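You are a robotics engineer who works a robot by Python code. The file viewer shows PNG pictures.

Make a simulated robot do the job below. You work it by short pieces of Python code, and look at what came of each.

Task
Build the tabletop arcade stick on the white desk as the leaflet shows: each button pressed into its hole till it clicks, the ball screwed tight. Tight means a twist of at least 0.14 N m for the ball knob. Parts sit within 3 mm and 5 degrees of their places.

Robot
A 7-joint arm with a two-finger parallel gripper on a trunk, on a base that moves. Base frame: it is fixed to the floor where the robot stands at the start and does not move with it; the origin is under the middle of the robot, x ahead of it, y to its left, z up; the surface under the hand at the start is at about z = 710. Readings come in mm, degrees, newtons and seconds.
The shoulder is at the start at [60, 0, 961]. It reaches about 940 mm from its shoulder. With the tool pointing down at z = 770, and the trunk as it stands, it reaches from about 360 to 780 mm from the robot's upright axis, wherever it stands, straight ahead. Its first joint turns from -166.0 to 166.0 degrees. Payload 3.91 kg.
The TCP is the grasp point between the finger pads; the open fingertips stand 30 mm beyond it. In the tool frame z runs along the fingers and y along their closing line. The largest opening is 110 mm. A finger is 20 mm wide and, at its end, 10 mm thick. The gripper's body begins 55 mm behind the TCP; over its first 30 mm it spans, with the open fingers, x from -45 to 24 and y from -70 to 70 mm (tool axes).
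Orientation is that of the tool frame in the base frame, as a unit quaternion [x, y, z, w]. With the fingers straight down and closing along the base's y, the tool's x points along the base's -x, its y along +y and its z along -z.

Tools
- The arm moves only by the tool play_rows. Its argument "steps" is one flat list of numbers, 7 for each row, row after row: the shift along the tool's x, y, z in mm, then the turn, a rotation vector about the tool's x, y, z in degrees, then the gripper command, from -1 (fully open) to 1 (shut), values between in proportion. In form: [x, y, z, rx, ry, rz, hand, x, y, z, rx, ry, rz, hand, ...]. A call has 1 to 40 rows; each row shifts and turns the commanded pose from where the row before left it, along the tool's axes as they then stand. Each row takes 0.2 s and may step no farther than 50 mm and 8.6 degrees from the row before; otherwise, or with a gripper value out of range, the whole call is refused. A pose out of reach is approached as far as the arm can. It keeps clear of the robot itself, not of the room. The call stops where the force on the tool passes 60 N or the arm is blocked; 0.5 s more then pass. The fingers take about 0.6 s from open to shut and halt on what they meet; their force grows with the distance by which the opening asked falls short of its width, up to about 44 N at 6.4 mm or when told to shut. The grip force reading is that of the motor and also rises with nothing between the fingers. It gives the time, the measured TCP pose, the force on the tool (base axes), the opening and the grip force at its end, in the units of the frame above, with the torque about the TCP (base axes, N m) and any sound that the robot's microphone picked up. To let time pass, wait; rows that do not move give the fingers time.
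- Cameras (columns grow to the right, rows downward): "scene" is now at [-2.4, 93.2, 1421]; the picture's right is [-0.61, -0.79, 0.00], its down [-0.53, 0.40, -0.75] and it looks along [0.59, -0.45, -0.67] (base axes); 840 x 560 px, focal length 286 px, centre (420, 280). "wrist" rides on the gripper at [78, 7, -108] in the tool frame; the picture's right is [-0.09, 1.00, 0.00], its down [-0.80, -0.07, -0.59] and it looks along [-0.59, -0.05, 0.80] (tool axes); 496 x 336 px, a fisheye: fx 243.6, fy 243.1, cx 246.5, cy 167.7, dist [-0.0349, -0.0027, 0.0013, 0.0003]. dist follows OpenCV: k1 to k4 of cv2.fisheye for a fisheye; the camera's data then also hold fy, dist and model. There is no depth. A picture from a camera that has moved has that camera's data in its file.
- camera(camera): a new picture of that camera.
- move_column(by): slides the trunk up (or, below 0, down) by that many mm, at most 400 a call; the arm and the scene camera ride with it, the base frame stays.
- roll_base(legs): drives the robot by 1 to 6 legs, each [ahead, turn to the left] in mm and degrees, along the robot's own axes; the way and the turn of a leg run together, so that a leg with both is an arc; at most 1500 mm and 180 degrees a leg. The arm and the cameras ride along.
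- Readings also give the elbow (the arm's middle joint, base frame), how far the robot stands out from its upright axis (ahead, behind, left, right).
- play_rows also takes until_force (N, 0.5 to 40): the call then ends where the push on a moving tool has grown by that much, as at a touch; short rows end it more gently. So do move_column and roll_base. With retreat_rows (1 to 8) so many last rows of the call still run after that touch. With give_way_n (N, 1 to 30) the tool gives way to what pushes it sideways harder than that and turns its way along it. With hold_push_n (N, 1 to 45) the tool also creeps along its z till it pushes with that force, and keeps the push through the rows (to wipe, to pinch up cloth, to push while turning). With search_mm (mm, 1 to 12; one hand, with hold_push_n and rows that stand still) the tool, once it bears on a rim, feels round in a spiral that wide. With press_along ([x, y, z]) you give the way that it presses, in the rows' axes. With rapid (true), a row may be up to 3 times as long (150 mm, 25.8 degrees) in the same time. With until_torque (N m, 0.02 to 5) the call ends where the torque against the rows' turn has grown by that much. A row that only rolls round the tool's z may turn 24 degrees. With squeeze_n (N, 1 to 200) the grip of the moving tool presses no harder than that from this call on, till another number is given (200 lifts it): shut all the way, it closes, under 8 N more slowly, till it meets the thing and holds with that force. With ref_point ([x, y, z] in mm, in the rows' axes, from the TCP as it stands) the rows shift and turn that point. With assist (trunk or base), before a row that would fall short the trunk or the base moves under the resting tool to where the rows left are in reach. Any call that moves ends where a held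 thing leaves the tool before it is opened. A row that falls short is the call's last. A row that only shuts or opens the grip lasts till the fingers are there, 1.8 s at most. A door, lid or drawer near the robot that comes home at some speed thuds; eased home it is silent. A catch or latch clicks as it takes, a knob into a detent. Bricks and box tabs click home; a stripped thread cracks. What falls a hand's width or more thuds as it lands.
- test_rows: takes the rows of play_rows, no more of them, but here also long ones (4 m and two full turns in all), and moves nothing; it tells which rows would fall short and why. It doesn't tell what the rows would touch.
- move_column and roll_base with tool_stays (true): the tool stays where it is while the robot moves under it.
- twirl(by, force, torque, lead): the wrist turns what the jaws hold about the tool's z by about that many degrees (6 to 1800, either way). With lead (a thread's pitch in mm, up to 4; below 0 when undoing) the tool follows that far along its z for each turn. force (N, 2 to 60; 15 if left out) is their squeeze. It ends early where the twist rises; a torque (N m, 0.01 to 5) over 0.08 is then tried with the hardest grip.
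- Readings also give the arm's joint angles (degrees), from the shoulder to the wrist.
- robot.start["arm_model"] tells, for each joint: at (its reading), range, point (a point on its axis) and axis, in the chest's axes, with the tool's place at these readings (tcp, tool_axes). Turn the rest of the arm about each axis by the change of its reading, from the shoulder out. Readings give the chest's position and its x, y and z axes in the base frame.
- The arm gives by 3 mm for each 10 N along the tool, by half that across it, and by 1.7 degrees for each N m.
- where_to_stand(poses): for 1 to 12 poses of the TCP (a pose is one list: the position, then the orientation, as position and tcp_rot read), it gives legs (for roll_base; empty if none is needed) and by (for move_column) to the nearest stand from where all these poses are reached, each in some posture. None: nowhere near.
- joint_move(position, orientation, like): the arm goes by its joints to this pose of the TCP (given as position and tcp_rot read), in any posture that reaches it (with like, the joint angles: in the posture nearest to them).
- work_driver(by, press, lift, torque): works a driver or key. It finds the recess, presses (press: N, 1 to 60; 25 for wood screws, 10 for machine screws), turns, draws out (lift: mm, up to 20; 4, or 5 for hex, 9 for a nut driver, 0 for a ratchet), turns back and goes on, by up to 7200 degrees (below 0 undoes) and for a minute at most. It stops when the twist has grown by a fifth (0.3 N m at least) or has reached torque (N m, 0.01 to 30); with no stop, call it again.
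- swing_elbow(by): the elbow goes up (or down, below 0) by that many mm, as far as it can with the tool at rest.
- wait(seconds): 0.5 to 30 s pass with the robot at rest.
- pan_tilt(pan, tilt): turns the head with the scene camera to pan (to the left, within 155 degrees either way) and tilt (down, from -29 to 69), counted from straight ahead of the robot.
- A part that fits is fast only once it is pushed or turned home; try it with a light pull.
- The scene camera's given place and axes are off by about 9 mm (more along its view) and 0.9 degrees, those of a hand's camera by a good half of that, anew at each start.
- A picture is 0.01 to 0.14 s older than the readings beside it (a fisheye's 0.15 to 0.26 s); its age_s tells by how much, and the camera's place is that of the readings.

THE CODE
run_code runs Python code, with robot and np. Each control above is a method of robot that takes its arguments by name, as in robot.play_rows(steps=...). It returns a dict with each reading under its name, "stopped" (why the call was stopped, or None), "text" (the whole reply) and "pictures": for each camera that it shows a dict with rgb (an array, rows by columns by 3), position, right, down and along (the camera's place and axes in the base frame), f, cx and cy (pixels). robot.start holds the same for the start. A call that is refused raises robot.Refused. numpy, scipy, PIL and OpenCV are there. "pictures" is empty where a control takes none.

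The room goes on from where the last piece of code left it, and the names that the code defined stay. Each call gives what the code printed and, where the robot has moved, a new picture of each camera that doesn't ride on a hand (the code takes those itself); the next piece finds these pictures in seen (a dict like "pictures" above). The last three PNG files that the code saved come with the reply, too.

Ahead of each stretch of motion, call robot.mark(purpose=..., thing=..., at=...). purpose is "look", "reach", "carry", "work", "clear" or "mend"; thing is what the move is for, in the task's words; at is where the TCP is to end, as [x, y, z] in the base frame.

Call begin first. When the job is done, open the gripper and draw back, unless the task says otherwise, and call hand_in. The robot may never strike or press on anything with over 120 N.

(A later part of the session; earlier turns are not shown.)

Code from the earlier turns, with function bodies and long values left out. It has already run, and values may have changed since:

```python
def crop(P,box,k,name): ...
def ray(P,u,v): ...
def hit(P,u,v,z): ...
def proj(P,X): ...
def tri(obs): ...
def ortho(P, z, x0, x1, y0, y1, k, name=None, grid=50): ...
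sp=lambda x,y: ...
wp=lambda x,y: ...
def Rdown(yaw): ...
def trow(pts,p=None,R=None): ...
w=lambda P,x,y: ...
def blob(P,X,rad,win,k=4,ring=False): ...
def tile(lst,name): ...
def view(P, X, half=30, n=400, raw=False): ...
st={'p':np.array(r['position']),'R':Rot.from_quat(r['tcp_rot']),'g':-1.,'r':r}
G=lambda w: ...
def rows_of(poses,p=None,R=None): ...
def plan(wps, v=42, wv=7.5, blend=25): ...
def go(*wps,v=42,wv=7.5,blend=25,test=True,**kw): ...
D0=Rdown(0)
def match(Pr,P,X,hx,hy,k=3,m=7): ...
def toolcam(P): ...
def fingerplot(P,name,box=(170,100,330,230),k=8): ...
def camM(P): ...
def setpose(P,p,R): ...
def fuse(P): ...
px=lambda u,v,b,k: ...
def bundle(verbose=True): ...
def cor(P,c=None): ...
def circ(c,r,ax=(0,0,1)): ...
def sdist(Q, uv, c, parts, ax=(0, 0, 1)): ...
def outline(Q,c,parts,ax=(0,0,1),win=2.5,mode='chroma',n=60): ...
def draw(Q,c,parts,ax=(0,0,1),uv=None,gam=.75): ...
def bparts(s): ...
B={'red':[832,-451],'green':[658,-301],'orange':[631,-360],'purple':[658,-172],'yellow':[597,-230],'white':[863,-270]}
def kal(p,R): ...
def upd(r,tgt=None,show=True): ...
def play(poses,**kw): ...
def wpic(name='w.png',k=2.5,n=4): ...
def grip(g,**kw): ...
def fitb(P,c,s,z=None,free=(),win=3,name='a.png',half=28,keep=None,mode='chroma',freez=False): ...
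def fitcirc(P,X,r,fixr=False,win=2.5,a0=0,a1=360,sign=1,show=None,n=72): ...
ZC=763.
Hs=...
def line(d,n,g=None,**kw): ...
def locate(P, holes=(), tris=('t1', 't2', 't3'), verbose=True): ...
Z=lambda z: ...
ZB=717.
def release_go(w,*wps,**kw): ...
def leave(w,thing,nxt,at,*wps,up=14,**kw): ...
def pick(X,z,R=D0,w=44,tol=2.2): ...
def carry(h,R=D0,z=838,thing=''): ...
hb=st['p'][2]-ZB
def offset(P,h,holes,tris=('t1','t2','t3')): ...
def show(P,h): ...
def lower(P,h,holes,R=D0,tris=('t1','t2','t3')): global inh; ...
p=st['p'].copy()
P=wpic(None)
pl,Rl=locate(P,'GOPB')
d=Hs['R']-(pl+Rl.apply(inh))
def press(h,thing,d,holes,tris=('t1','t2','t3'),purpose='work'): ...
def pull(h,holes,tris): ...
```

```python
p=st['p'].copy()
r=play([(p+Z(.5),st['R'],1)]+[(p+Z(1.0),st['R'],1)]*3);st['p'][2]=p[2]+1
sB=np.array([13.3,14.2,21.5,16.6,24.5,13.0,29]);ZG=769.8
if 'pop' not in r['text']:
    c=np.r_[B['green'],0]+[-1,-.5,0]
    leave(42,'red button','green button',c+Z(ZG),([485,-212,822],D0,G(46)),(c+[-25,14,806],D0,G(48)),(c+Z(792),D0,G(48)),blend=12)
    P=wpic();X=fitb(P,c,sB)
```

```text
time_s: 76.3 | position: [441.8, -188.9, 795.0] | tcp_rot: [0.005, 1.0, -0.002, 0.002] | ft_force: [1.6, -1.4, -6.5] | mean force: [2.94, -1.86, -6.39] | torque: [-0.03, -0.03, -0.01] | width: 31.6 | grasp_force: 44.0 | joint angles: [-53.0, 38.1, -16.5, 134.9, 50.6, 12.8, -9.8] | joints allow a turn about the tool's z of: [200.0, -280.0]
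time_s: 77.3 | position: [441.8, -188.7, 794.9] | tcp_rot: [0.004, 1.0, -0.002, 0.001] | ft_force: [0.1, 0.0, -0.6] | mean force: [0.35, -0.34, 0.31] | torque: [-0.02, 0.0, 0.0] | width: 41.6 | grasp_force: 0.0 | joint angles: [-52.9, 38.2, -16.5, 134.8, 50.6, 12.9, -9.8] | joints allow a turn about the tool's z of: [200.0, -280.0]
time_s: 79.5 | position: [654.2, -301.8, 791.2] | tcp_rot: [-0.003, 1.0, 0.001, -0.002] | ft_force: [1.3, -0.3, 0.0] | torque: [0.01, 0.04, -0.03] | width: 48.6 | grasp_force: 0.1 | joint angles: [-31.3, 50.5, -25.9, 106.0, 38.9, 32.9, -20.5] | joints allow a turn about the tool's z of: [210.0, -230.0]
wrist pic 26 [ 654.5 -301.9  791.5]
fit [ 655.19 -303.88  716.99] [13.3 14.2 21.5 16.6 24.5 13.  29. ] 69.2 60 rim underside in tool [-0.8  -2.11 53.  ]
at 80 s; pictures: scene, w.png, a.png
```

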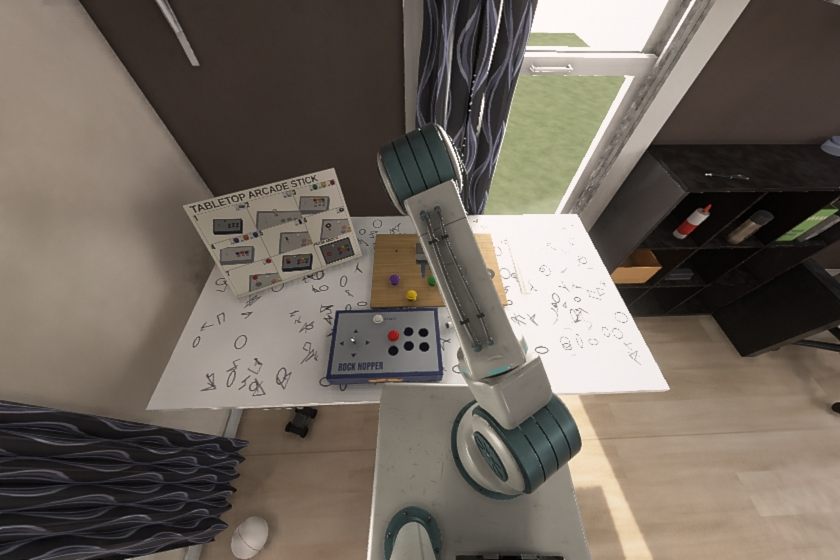

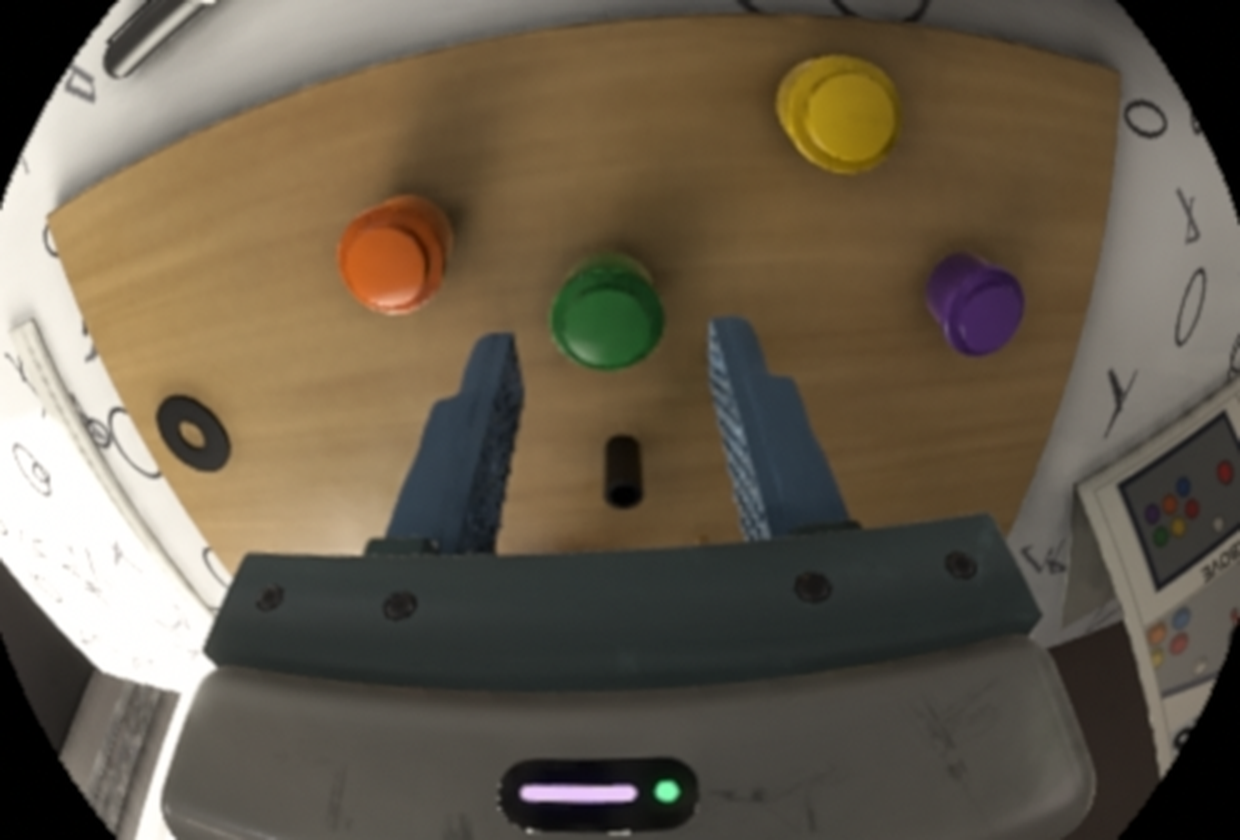

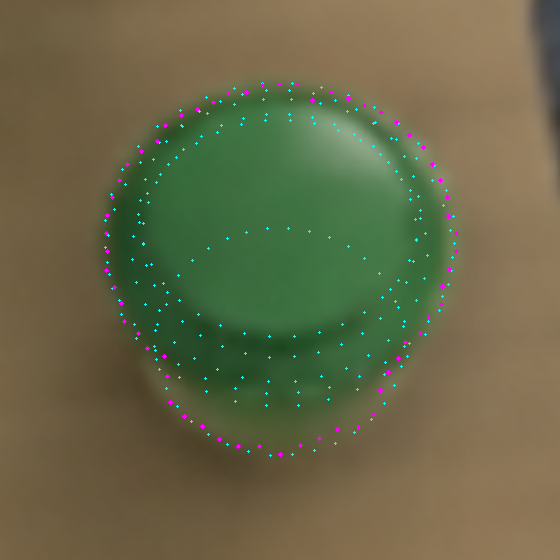

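```python
W26=P
for n in ('yellow','orange','purple'): B[n]=fitb(P,B[n],sB,name=None)[:2]
def pull(h,holes,tris):
    r=line([0,0,3.2],8,until_force=2.+max(0,min(1.5,st['r']['ft_force'][2])))
    P=wpic(None);locate(P,holes,tris);show(P,h)
    return 'pop' if 'pop' in r['text'] else 'holds' if r['stopped'] else 'no resistance'
P,X=pick(X,ZG);crop(P,(170,90,330,210),6,'b.png');hb=st['p'][2]-ZB
if st['r']['width']>30:
    carry('G',thing='green button')
    P=wpic();offset(P,'G','OPB',('t2',));show(P,'G')
```

```text
fit [ 595.26 -235.93  716.99] [13.3 14.2 21.5 16.6 24.5 13.  29. ] 182.8 60 rim underside in tool [58.87 66.07 53.27]
fit [ 628.9  -364.29  716.99] [13.3 14.2 21.5 16.6 24.5 13.  29. ] 118.0 60 rim underside in tool [ 25.72 -62.41  52.98]
fit [ 656.14 -179.64  717.  ] [13.3 14.2 21.5 16.6 24.5 13.  29. ] 76.1 60 rim underside in tool [ -2.22 122.13  53.18]
time_s: 80.6 | position: [655.7, -302.5, 770.2] | tcp_rot: [-0.003, 1.0, 0.001, -0.002] | ft_force: [-0.7, 0.3, 0.6] | torque: [0.0, 0.01, -0.01] | width: 46.0 | grasp_force: 0.1 | joint angles: [-29.8, 52.9, -24.0, 105.2, 39.9, 30.8, -21.5] | joints allow a turn about the tool's z of: [210.0, -230.0]
wrist pic 27 [ 655.4 -303.3  770.3]
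fit [ 652.22 -302.88  716.99] [13.3 14.2 21.5 16.6 24.5 13.  29. ] 122.3 60 rim underside in tool [ 3.14  0.44 31.78]
time_s: 81.3 | position: [651.1, -302.4, 769.7] | tcp_rot: [0.001, 1.0, 0.002, 0.003] | ft_force: [0.4, -0.6, 0.2] | torque: [0.0, 0.01, -0.02] | width: 39.8 | grasp_force: 0.0 | joint angles: [-29.9, 52.4, -23.7, 106.4, 40.5, 29.5, -21.6] | joints allow a turn about the tool's z of: [210.0, -230.0]
time_s: 81.9 | position: [651.1, -302.2, 769.6] | tcp_rot: [0.001, 1.0, 0.002, 0.003] | ft_force: [0.6, 0.5, 0.2] | mean force: [0.5, 0.06, 0.06] | torque: [0.02, 0.0, 0.02] | width: 31.6 | grasp_force: 44.1 | joint angles: [-29.9, 52.4, -23.7, 106.3, 40.5, 29.5, -21.5] | joints allow a turn about the tool's z of: [210.0, -230.0]
wrist pic 28 [ 651.7 -302.4  769.8]
fit [ 653.61 -302.18  716.99] [13.3 14.2 21.5 16.6 24.5 13.  29. ] 125.9 60 rim underside in tool [-1.85  0.21 31.33]
time_s: 84.3 | position: [453.6, -272.9, 840.0] | tcp_rot: [0.001, 1.0, -0.002, 0.0] | ft_force: [-0.1, -0.1, -0.1] | torque: [0.03, 0.03, 0.03] | width: 31.5 | grasp_force: 43.8 | joint angles: [-44.6, 29.1, -22.3, 141.4, 43.1, 15.4, -17.2] | joints allow a turn about the tool's z of: [220.0, -270.0]
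wrist pic 29 [ 454.5 -273.   839.6]
located on 3 cost 7.4 tcp [ 454.66 -271.92  838.98] minus est [ 0.13  1.1  -0.6 ] rot [ 0.27  0.03 -0.36]
button bottom in tool [-2.97 -0.19 52.82] err 0.06
at 84 s; pictures: scene, b.png, w.png, a.png
```

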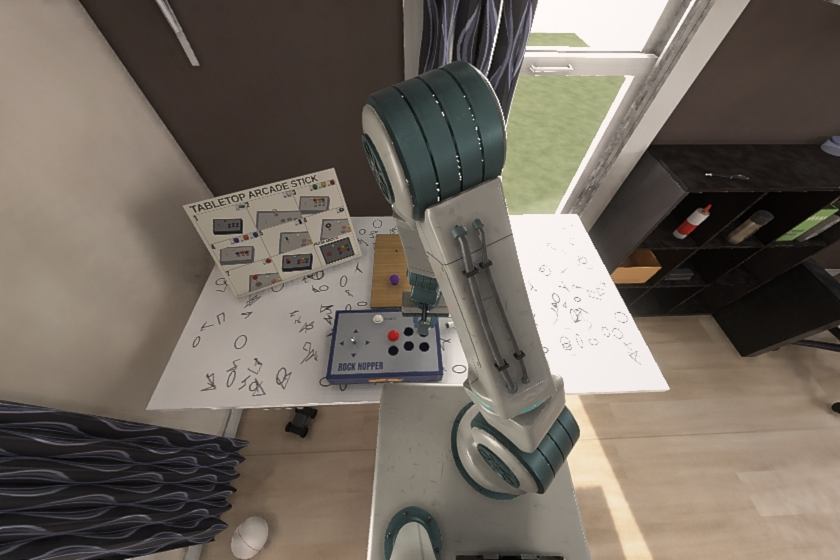

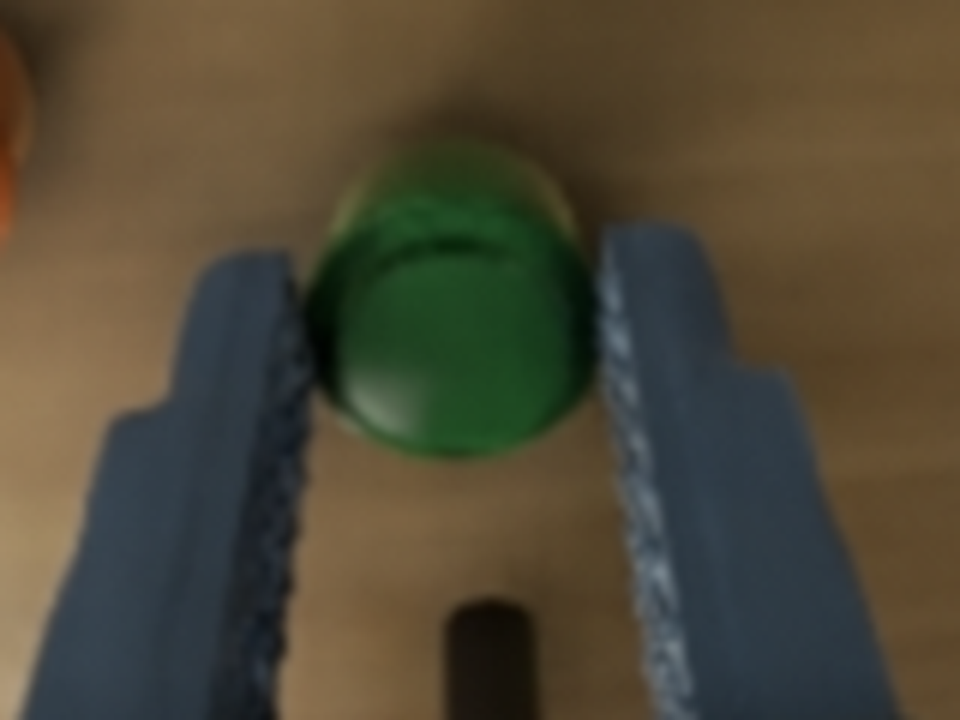

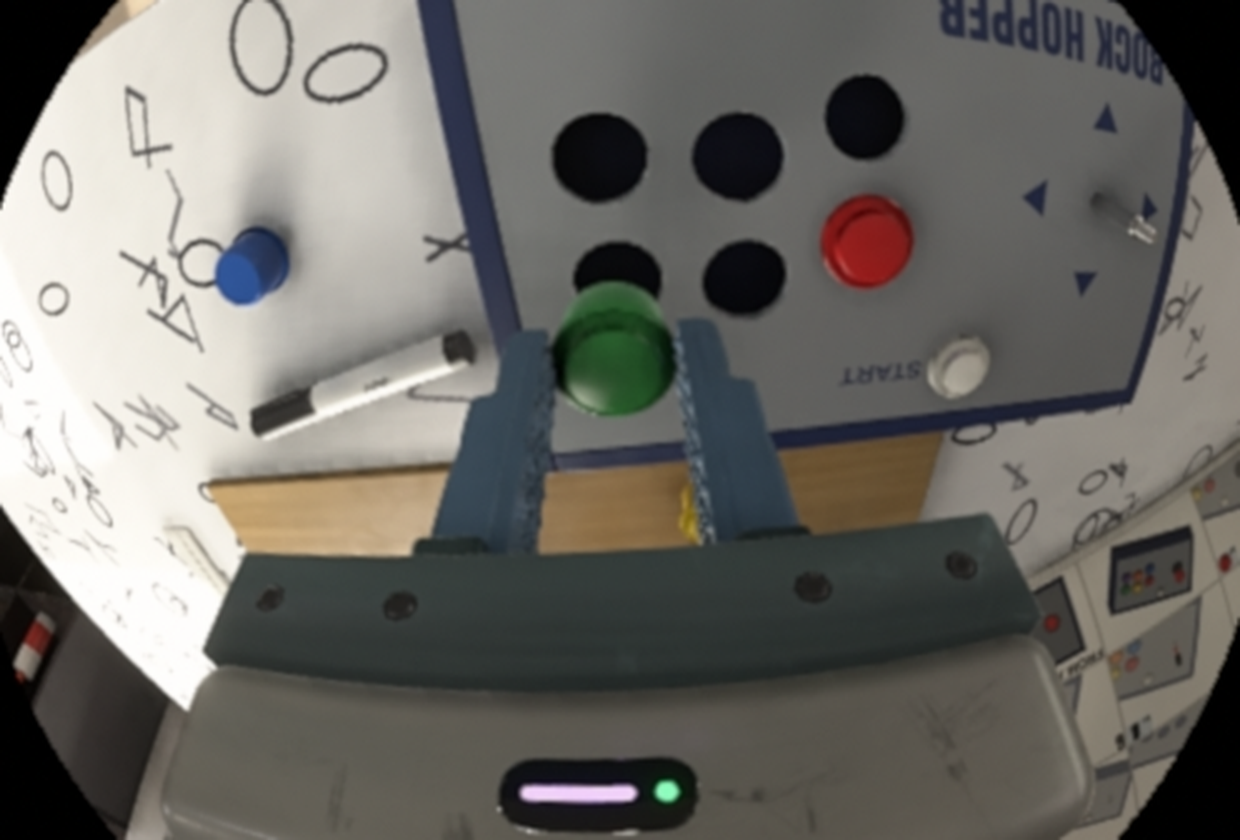

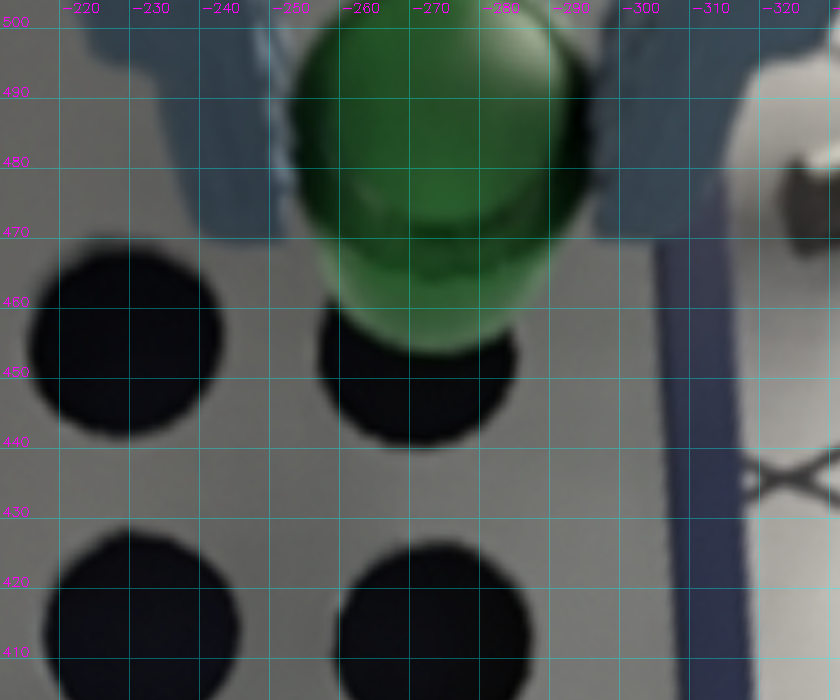

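```python
W29=P
P,d=lower(P,'G','YOPB',tris=('t2',))
print(fitcirc(P,Hs['G'],14.4,fixr=True,a0=130,a1=230,win=1)[0]-Hs['G'])
import shutil;shutil.copy('a.png','b.png')
if np.abs(d[:2]).max()<1.3: print(press('G','green button',d,'YOPB',('t2',)))
```

```text
located on 3 cost 7.4 tcp [ 454.66 -271.92  838.98] minus est [ 0.13  1.1  -0.6 ] rot [ 0.27  0.03 -0.36]
button bottom in tool [-2.97 -0.19 52.82] err 0.06
move [ -3.55   0.94 -19.66]
time_s: 85.4 | position: [450.5, -270.0, 819.6] | tcp_rot: [0.002, 1.0, 0.002, 0.0] | ft_force: [-0.8, -0.2, -0.3] | torque: [0.02, -0.01, -0.01] | width: 31.5 | grasp_force: 44.4 | joint angles: [-38.1, 31.7, -14.6, 141.7, 47.5, 10.6, -21.4] | joints allow a turn about the tool's z of: [220.0, -270.0]
wrist pic 30 [ 451.  -271.4  819.4]
located on 4 cost 9.1 tcp [ 451.64 -270.33  818.84] minus est [ 0.68  1.06 -0.61] rot [ 0.2   0.06 -0.37]
left [-0.5  -0.92 -3.02]
[0.17412315 0.5228068  0.        ]
time_s: 86.4 | position: [452.8, -272.4, 807.1] | tcp_rot: [0.002, 1.0, 0.002, 0.0] | ft_force: [0.9, -0.3, 0.0] | torque: [-0.02, -0.02, 0.0] | width: 31.5 | grasp_force: 43.7 | joint angles: [-33.9, 33.8, -10.3, 141.4, 49.1, 7.8, -23.6] | joints allow a turn about the tool's z of: [220.0, -270.0]
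time_s: 88.2 | position: [451.2, -271.3, 795.9] | tcp_rot: [0.002, 1.0, 0.002, 0.0] | ft_force: [-0.4, 0.4, 0.3] | torque: [0.01, 0.0, 0.02] | width: 31.5 | grasp_force: 43.4 | joint angles: [-30.8, 35.6, -6.8, 141.1, 50.0, 5.4, -24.6] | joints allow a turn about the tool's z of: [220.0, -270.0] | heard: snap | stopped in row 6: the force on the tool changed by as much as was asked; the commanded pose now lies on the row's line, as far along as the tool got
wrist pic 31 [ 451.5 -271.8  795.8]
located on 2 cost 1.9 tcp [ 451.82 -271.21  795.16] minus est [ 0.27  0.6  -0.67] rot [ 0.27 -0.01 -0.36]
time_s: 89.0 | position: [451.2, -271.3, 795.9] | tcp_rot: [0.002, 1.0, 0.002, 0.001] | ft_force: [0.1, -0.2, 0.5] | torque: [-0.01, 0.0, 0.0] | width: 31.5 | grasp_force: 43.9 | joint angles: [-30.7, 35.6, -6.7, 141.1, 50.0, 5.3, -24.6] | joints allow a turn about the tool's z of: [220.0, -270.0] | stopped in row 2: the force on the tool changed by as much as was asked; the commanded pose now lies on the row's line, as far along as the tool got
wrist pic 32 [ 451.6 -271.8  795.8]
located on 2 cost 2.0 tcp [ 451.79 -271.2   795.11] minus est [ 0.24  0.59 -0.72] rot [ 0.28 -0.01 -0.38]
holds
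at 89 s; pictures: scene, b.png, a.png
```

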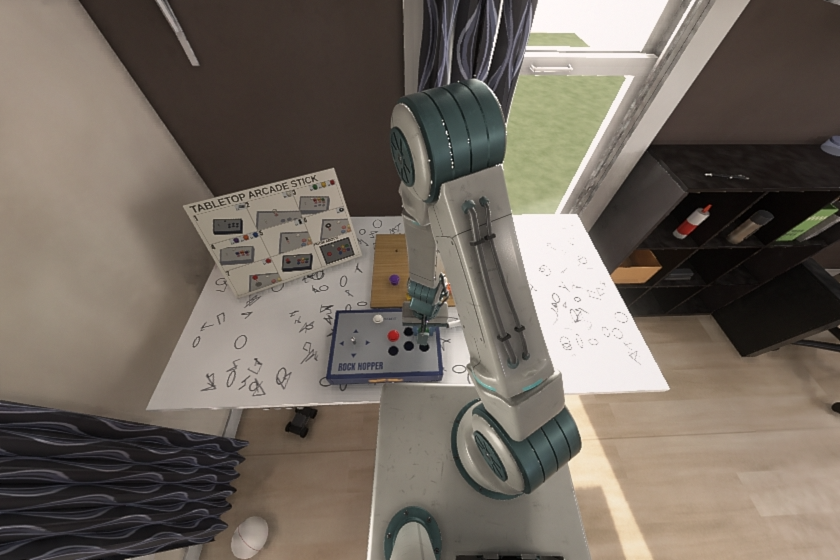

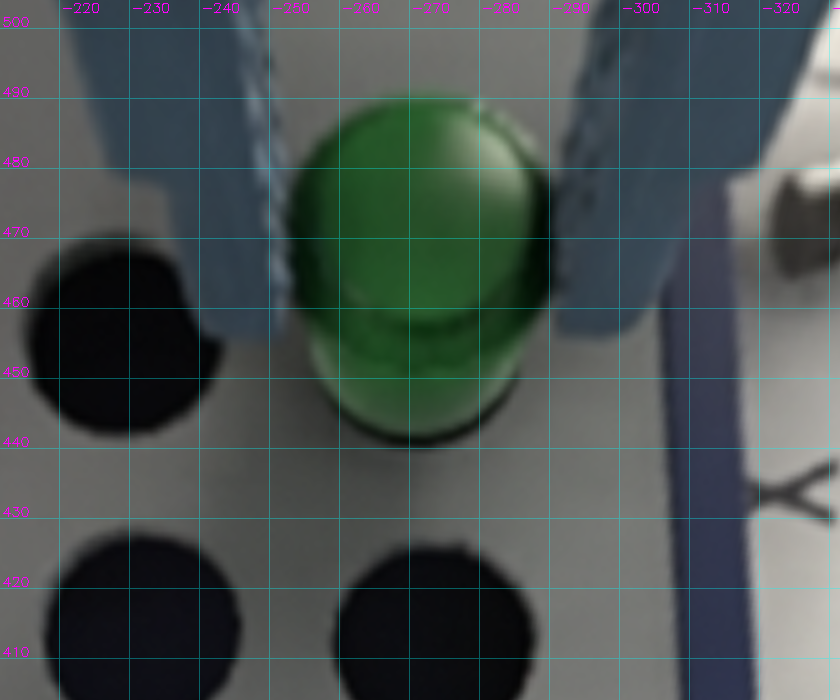

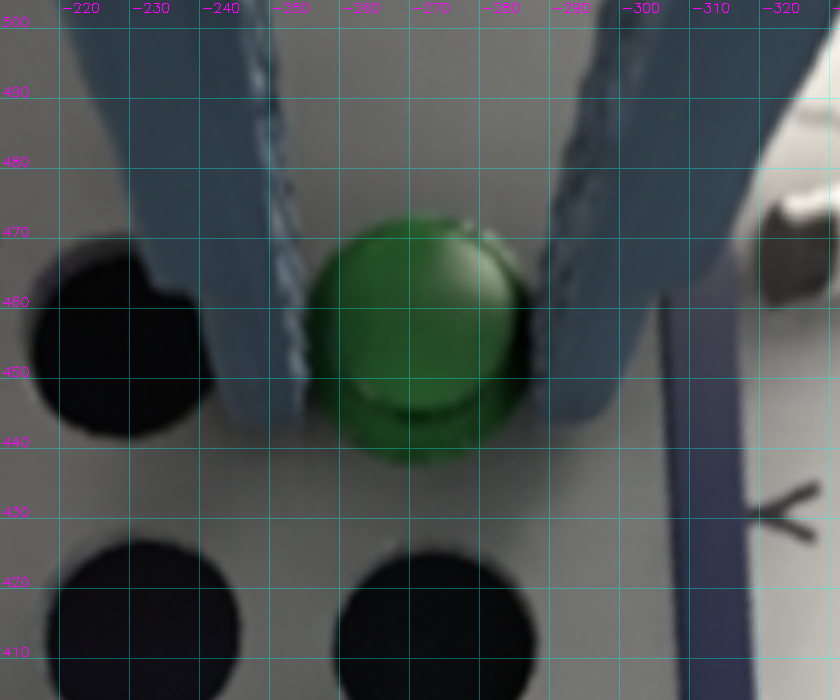

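```python
c=np.r_[B['yellow'],0]+[-1,.5,0];Ry=Rdown(-30)
leave(42,'green button','yellow button',c+Z(ZG),([490,-262,820],Rdown(-8),G(46)),(c+[-22,-6,810],Ry,G(48)),(c+Z(792),Ry,G(48)),blend=12)
P=wpic();X=fitb(P,c,sB)
```

```text
time_s: 89.6 | position: [450.0, -271.9, 795.1] | tcp_rot: [0.001, 1.0, 0.002, 0.0] | ft_force: [-0.2, 0.2, 0.8] | mean force: [0.5, -0.11, 0.12] | torque: [-0.01, -0.03, -0.03] | width: 42.4 | grasp_force: 0.1 | joint angles: [-30.6, 35.6, -6.5, 141.2, 50.0, 5.1, -24.6] | joints allow a turn about the tool's z of: [220.0, -270.0]
time_s: 91.7 | position: [594.0, -234.3, 791.7] | tcp_rot: [0.255, 0.967, -0.003, -0.002] | ft_force: [0.7, -0.8, -0.1] | torque: [0.02, -0.01, 0.0] | width: 46.4 | grasp_force: 0.0 | joint angles: [-46.7, 49.0, -31.4, 114.0, 48.9, 31.3, 9.8] | joints allow a turn about the tool's z of: [180.0, -280.0]
wrist pic 33 [ 593.9 -234.5  792.3]
fit [ 594.21 -234.39  716.99] [13.3 14.2 21.5 16.6 24.5 13.  29. ] 102.1 60 rim underside in tool [-0.27  0.41 53.79]
at 92 s; pictures: scene, w.png, a.png
```

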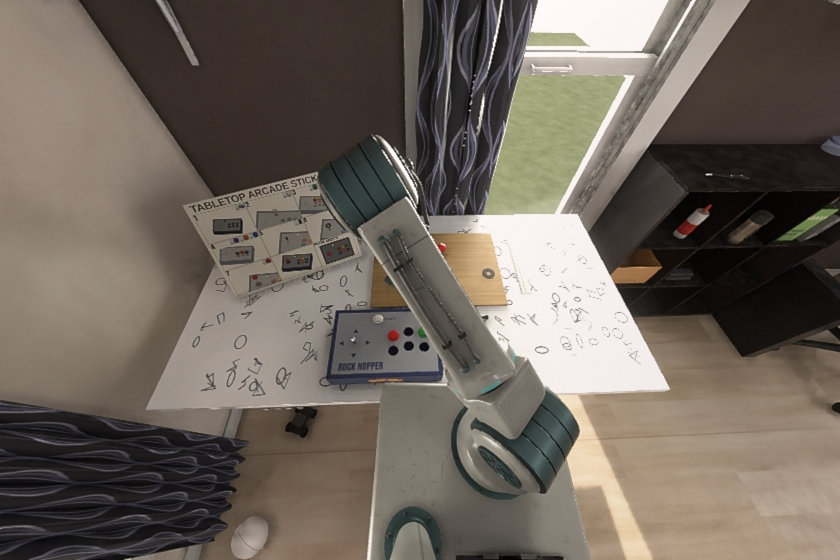

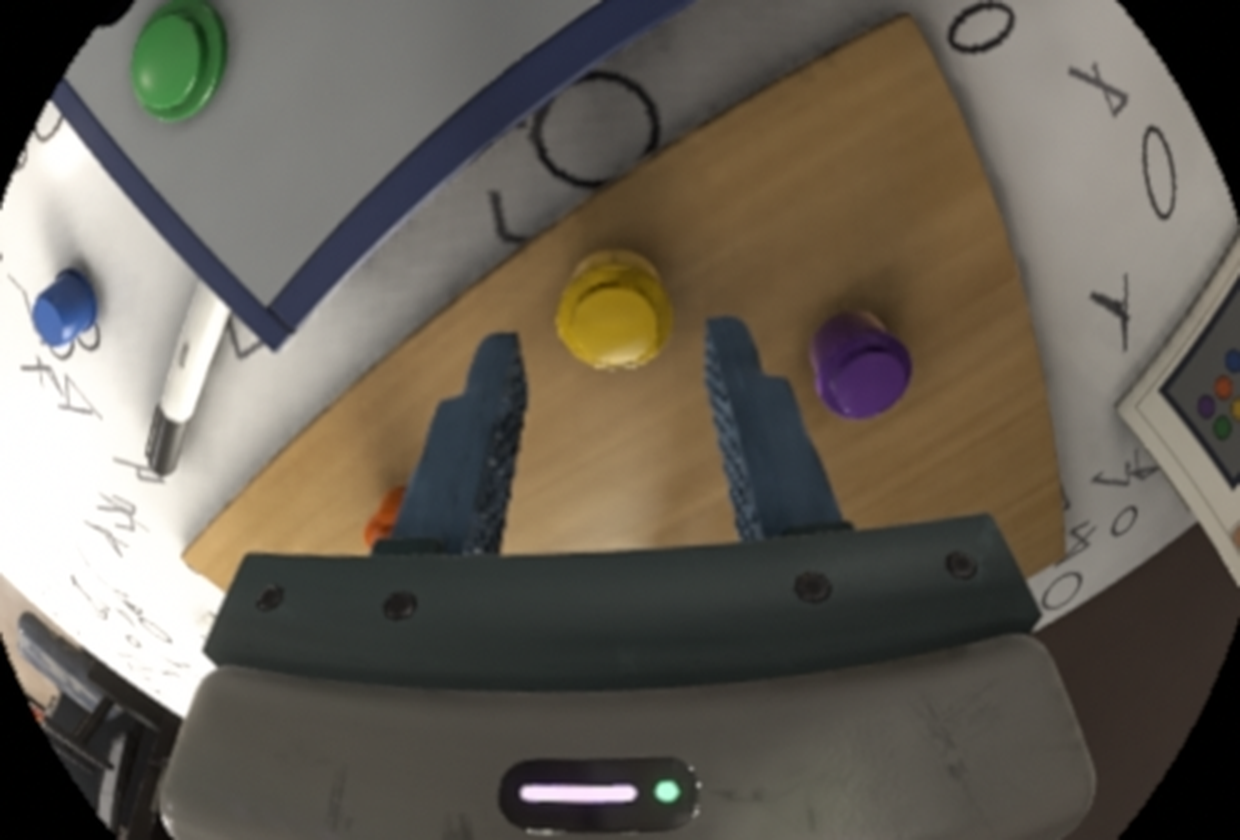

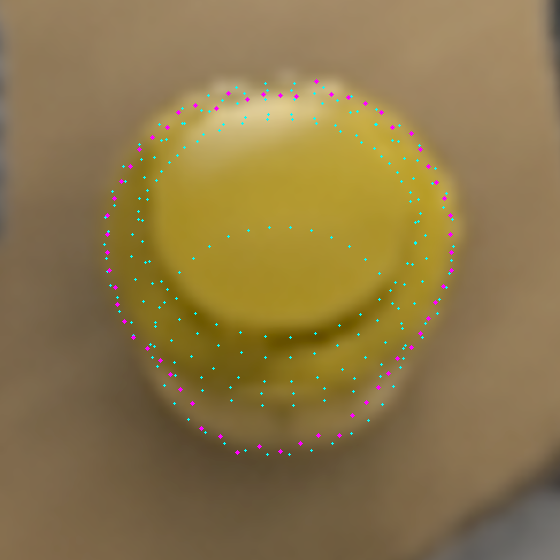

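```python
W33=P
def pick(X,z,R=D0,w=44):
    t=np.r_[X[:2],z]+R.apply([.3,0,0])
    go((t,R,G(w)),v=18)
    P=wpic(None)
    if abs(st['p'][2]-z)>1.0: play([(t,R,G(w-4))]*2)
    grip(1.);P=wpic(None);crop(P,(170,90,330,210),6,'b.png');return P
P=pick(X,ZG,Ry);hb=st['p'][2]-ZB;Ry2=Rdown(-65)
if st['r']['width']>30:
    carry('Y',Ry2,thing='yellow button')
    P=wpic();offset(P,'Y','OPB',('t4',));show(P,'Y')
```

```text
time_s: 92.9 | position: [594.2, -236.2, 768.9] | tcp_rot: [0.261, 0.965, -0.002, 0.004] | ft_force: [-0.3, 0.2, -0.8] | torque: [-0.01, 0.04, 0.0] | width: 43.3 | grasp_force: 0.1 | joint angles: [-44.5, 51.4, -28.4, 113.7, 51.4, 28.0, 8.0] | joints allow a turn about the tool's z of: [180.0, -280.0]
wrist pic 34 [ 594.4 -235.   769.4]
time_s: 93.9 | position: [594.6, -236.4, 769.7] | tcp_rot: [0.261, 0.965, -0.002, 0.004] | ft_force: [0.0, 0.3, 1.4] | mean force: [0.08, 0.38, 0.03] | torque: [0.03, 0.04, 0.0] | width: 31.8 | grasp_force: 44.0 | joint angles: [-44.6, 51.3, -28.5, 113.7, 51.3, 28.1, 8.1] | joints allow a turn about the tool's z of: [180.0, -280.0]
wrist pic 35 [ 594.2 -235.4  769.5]
time_s: 96.0 | position: [457.4, -230.1, 838.7] | tcp_rot: [0.536, 0.844, 0.001, -0.001] | ft_force: [-0.2, 0.3, -0.6] | torque: [-0.03, -0.03, 0.0] | width: 31.8 | grasp_force: 44.3 | joint angles: [-65.0, 35.4, -39.0, 137.6, 59.7, 25.2, 39.1] | joints allow a turn about the tool's z of: [150.0, -330.0]
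wrist pic 36 [ 457.4 -229.7  838.4]
located on 4 cost 5.1 tcp [ 458.98 -227.58  838.87] minus est [1.54 2.16 0.51] rot [-0.1   0.04 -0.42]
button bottom in tool [-0.23 -0.13 52.5 ] err 0.1
at 96 s; pictures: scene, b.png, w.png, a.png
```

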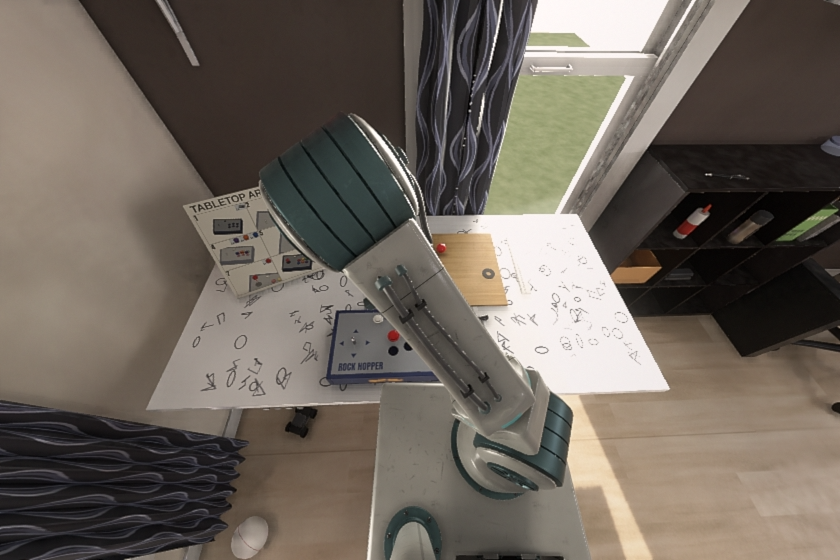

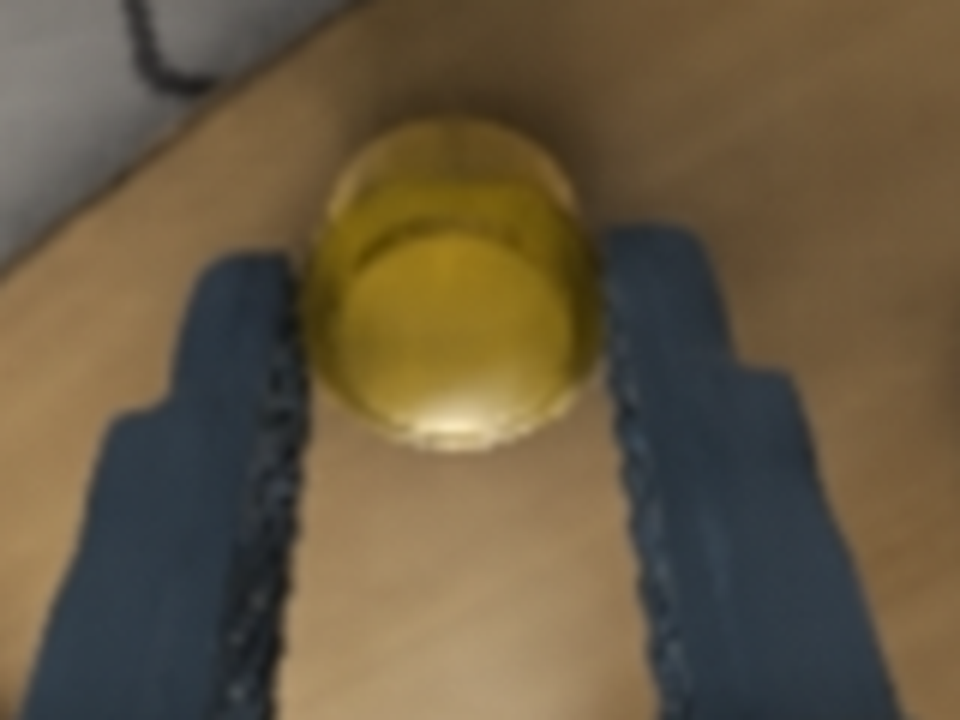

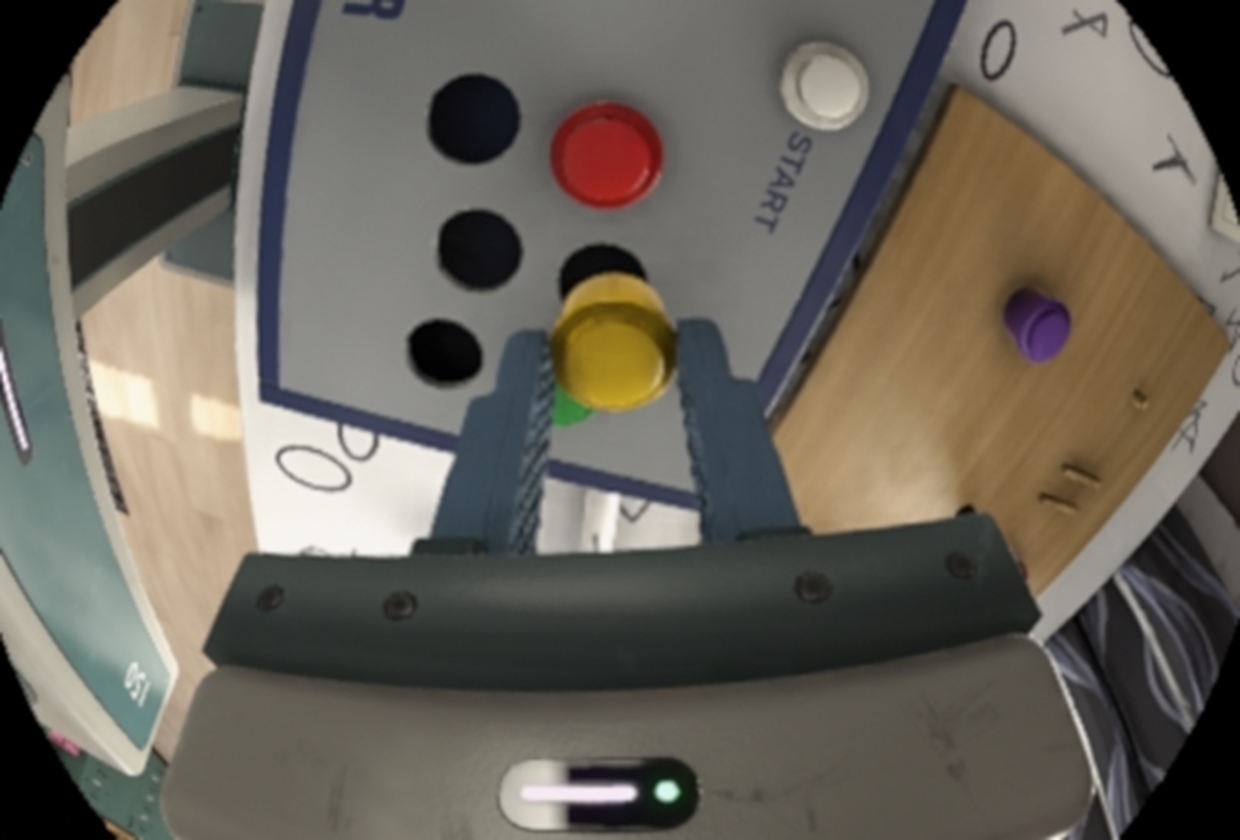

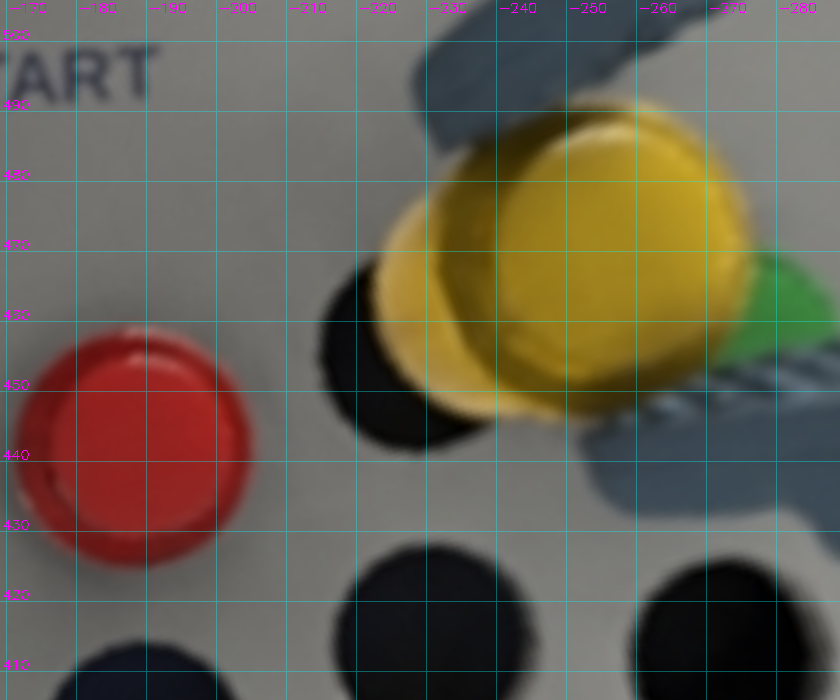

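```python
W36=P
P,d=lower(P,'Y','OPB',Ry2,tris=('t4',));shutil.copy('a.png','b.png')
if np.abs(d[:2]).max()<1.5: print(press('Y','yellow button',d*.8,'OPB',('t4',)))
```

```text
located on 4 cost 5.1 tcp [ 458.98 -227.58  838.87] minus est [1.54 2.16 0.51] rot [-0.1   0.04 -0.42]
button bottom in tool [-0.23 -0.13 52.5 ] err 0.1
move [ -3.06  -1.38 -19.87]
time_s: 96.9 | position: [454.3, -231.3, 819.4] | tcp_rot: [0.54, 0.842, 0.001, -0.001] | ft_force: [0.2, -0.7, -0.7] | torque: [0.0, -0.04, -0.02] | width: 31.8 | grasp_force: 43.7 | joint angles: [-60.9, 37.4, -33.8, 137.9, 65.5, 22.1, 34.2] | joints allow a turn about the tool's z of: [150.0, -340.0]
wrist pic 37 [ 454.5 -231.   818.8]
located on 4 cost 3.5 tcp [ 454.46 -228.99  819.42] minus est [-0.04  1.97  0.61] rot [-0.    0.04 -0.14]
left [ 1.54  0.09 -3.92]
at 97 s; pictures: scene, a.png, b.png
```

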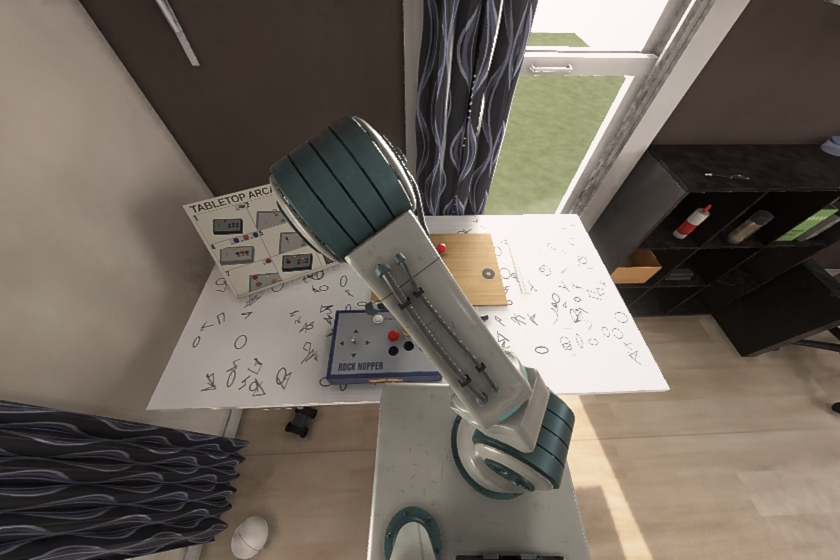

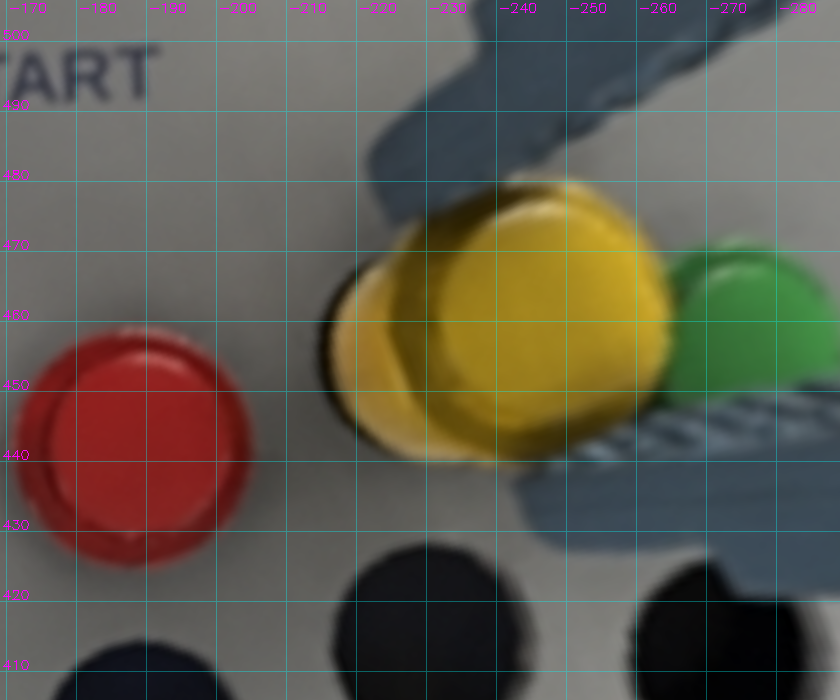

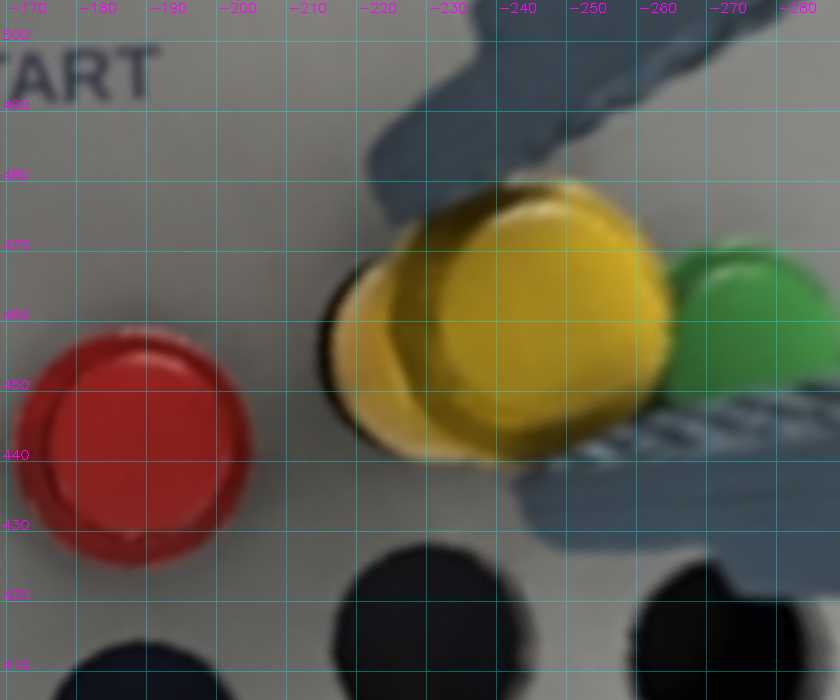

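```python
print(press('Y','yellow button',d*.6,'OPB',('t4',)))
```

```text
time_s: 97.9 | position: [454.6, -231.2, 806.0] | tcp_rot: [0.54, 0.842, 0.001, -0.001] | ft_force: [0.1, -1.4, 0.4] | torque: [-0.07, 0.02, 0.0] | width: 31.8 | grasp_force: 42.9 | joint angles: [-58.3, 39.0, -30.7, 137.5, 69.0, 20.3, 30.8] | joints allow a turn about the tool's z of: [150.0, -340.0]
time_s: 99.7 | position: [455.2, -231.1, 795.8] | tcp_rot: [0.541, 0.841, 0.0, 0.002] | ft_force: [0.8, -0.8, 1.9] | torque: [0.0, -0.01, 0.01] | width: 31.8 | grasp_force: 44.0 | joint angles: [-57.5, 40.5, -29.6, 137.2, 72.6, 19.7, 27.9] | joints allow a turn about the tool's z of: [150.0, -340.0] | stopped in row 6: the force on the tool changed by as much as was asked; the commanded pose now lies on the row's line, as far along as the tool got
wrist pic 38 [ 455.1 -230.7  795.7]
located on 3 cost 6.0 tcp [ 455.46 -229.65  794.38] minus est [ 0.32  1.1  -1.33] rot [-0.16  0.21 -0.23]
no snap
at 100 s; pictures: scene, a.png
```

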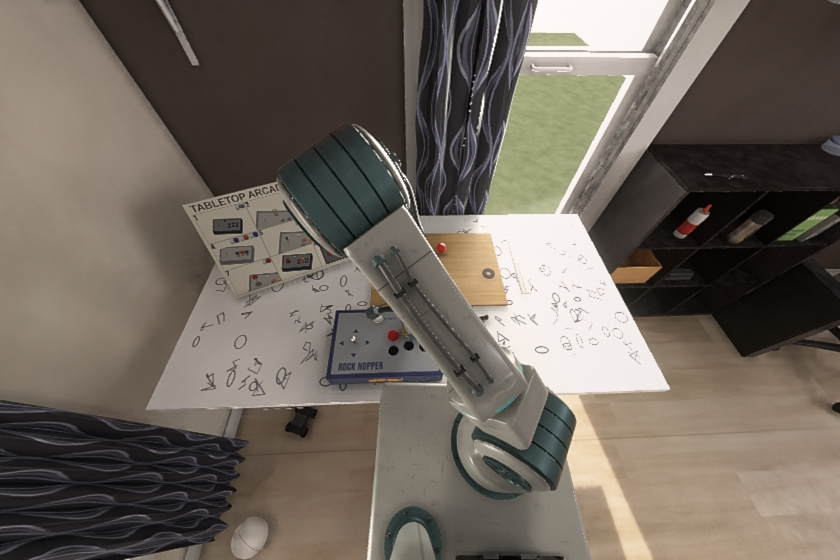

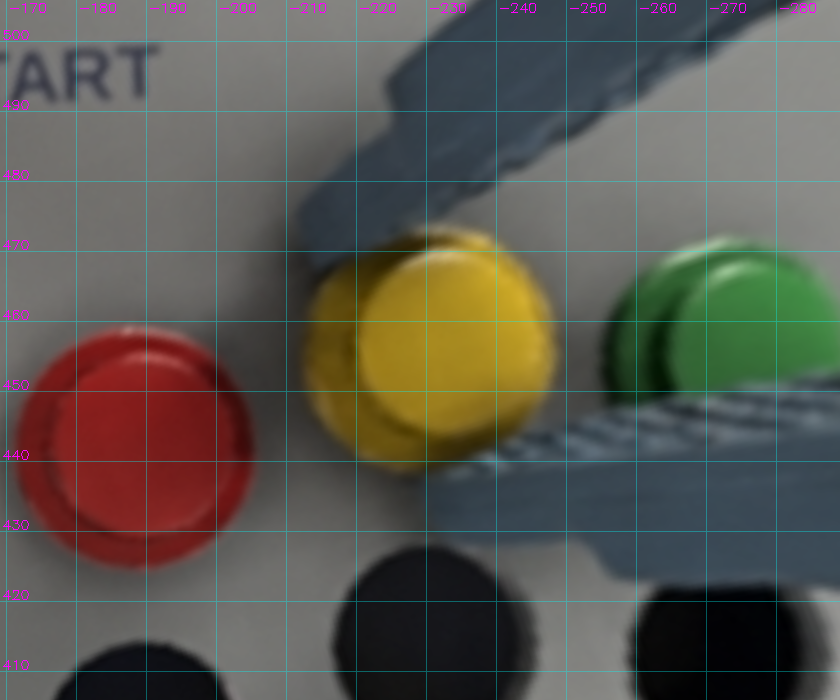

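```python
pc=st['p'].copy()
r=line([0,0,-11],5,until_force=26)
P=wpic(None);locate(P,'OPB',('t4',));show(P,'Y')
if not r['stopped']: st['p']=pc+[0,0,-11]
```

```text
time_s: 101.2 | position: [455.2, -231.2, 795.9] | tcp_rot: [0.536, 0.844, 0.001, 0.001] | ft_force: [0.8, 0.8, 2.9] | torque: [0.04, 0.0, -0.03] | width: 31.8 | grasp_force: 44.3 | joint angles: [-57.2, 40.4, -29.3, 137.2, 72.3, 19.5, 27.6] | joints allow a turn about the tool's z of: [150.0, -340.0] | stopped in row 5: the force on the tool changed by as much as was asked; the commanded pose now lies on the row's line, as far along as the tool got
wrist pic 39 [ 455.  -230.6  795.6]
located on 3 cost 7.1 tcp [ 455.45 -229.73  794.39] minus est [ 0.49  0.92 -1.18] rot [-0.19  0.2  -0.34]
at 101 s; pictures: scene, a.png
```

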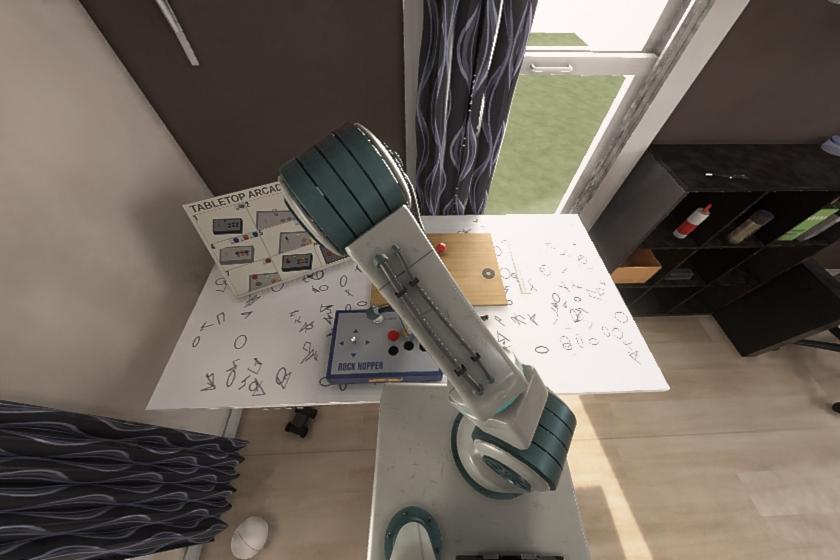

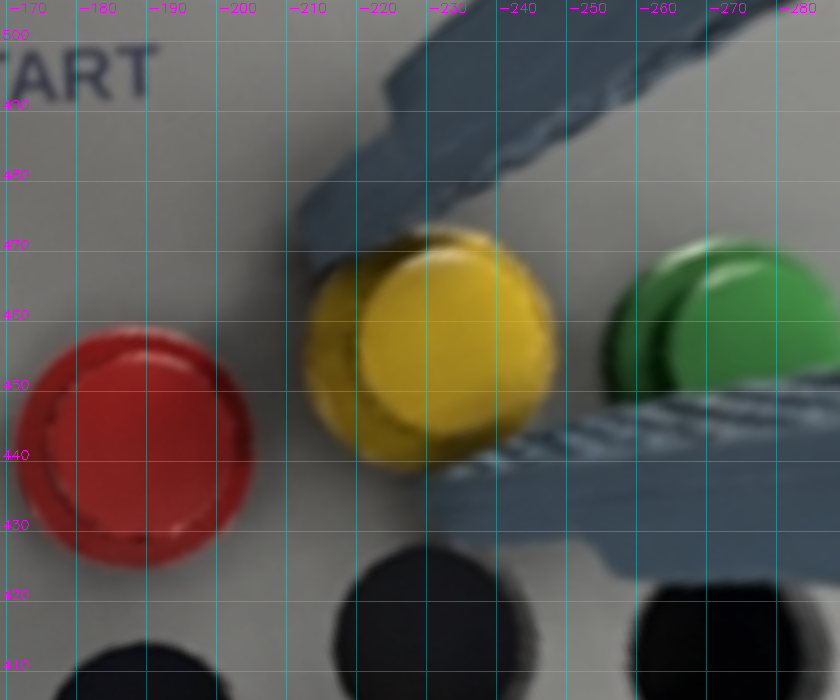

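```python
W39=P
robot.mark(purpose='mend',thing='yellow button',at=[455.3,-230.2,796.5])
p=st['p'].copy()
play([(p,st['R'],G(39)),(p+[.2,.3,1.2],st['R'],G(39)),(p+[.3,.4,2.4],st['R'],G(39))])
P=wpic(None);pl,_=locate(P,'OPB',('t4',));show(P,'Y')
```

```text
time_s: 101.9 | position: [452.8, -231.2, 795.5] | tcp_rot: [0.537, 0.844, 0.0, -0.001] | ft_force: [-0.1, 0.1, 0.2] | torque: [-0.02, -0.01, 0.01] | width: 45.9 | grasp_force: 0.1 | joint angles: [-57.4, 40.4, -29.3, 137.3, 72.2, 19.5, 27.8] | joints allow a turn about the tool's z of: [150.0, -340.0] | stopped in row 2: the force on the tool passed its limit at 77 N (the readings are from after the stop); the commanded pose is now the measured one
wrist pic 40 [ 453.7 -230.8  796.4]
located on 3 cost 5.8 tcp [ 454.42 -229.7   794.56] minus est [ 0.76  1.06 -1.82] rot [-0.2   0.18 -0.27]
at 102 s; hardest force stop 77 N; pictures: scene, a.png
```

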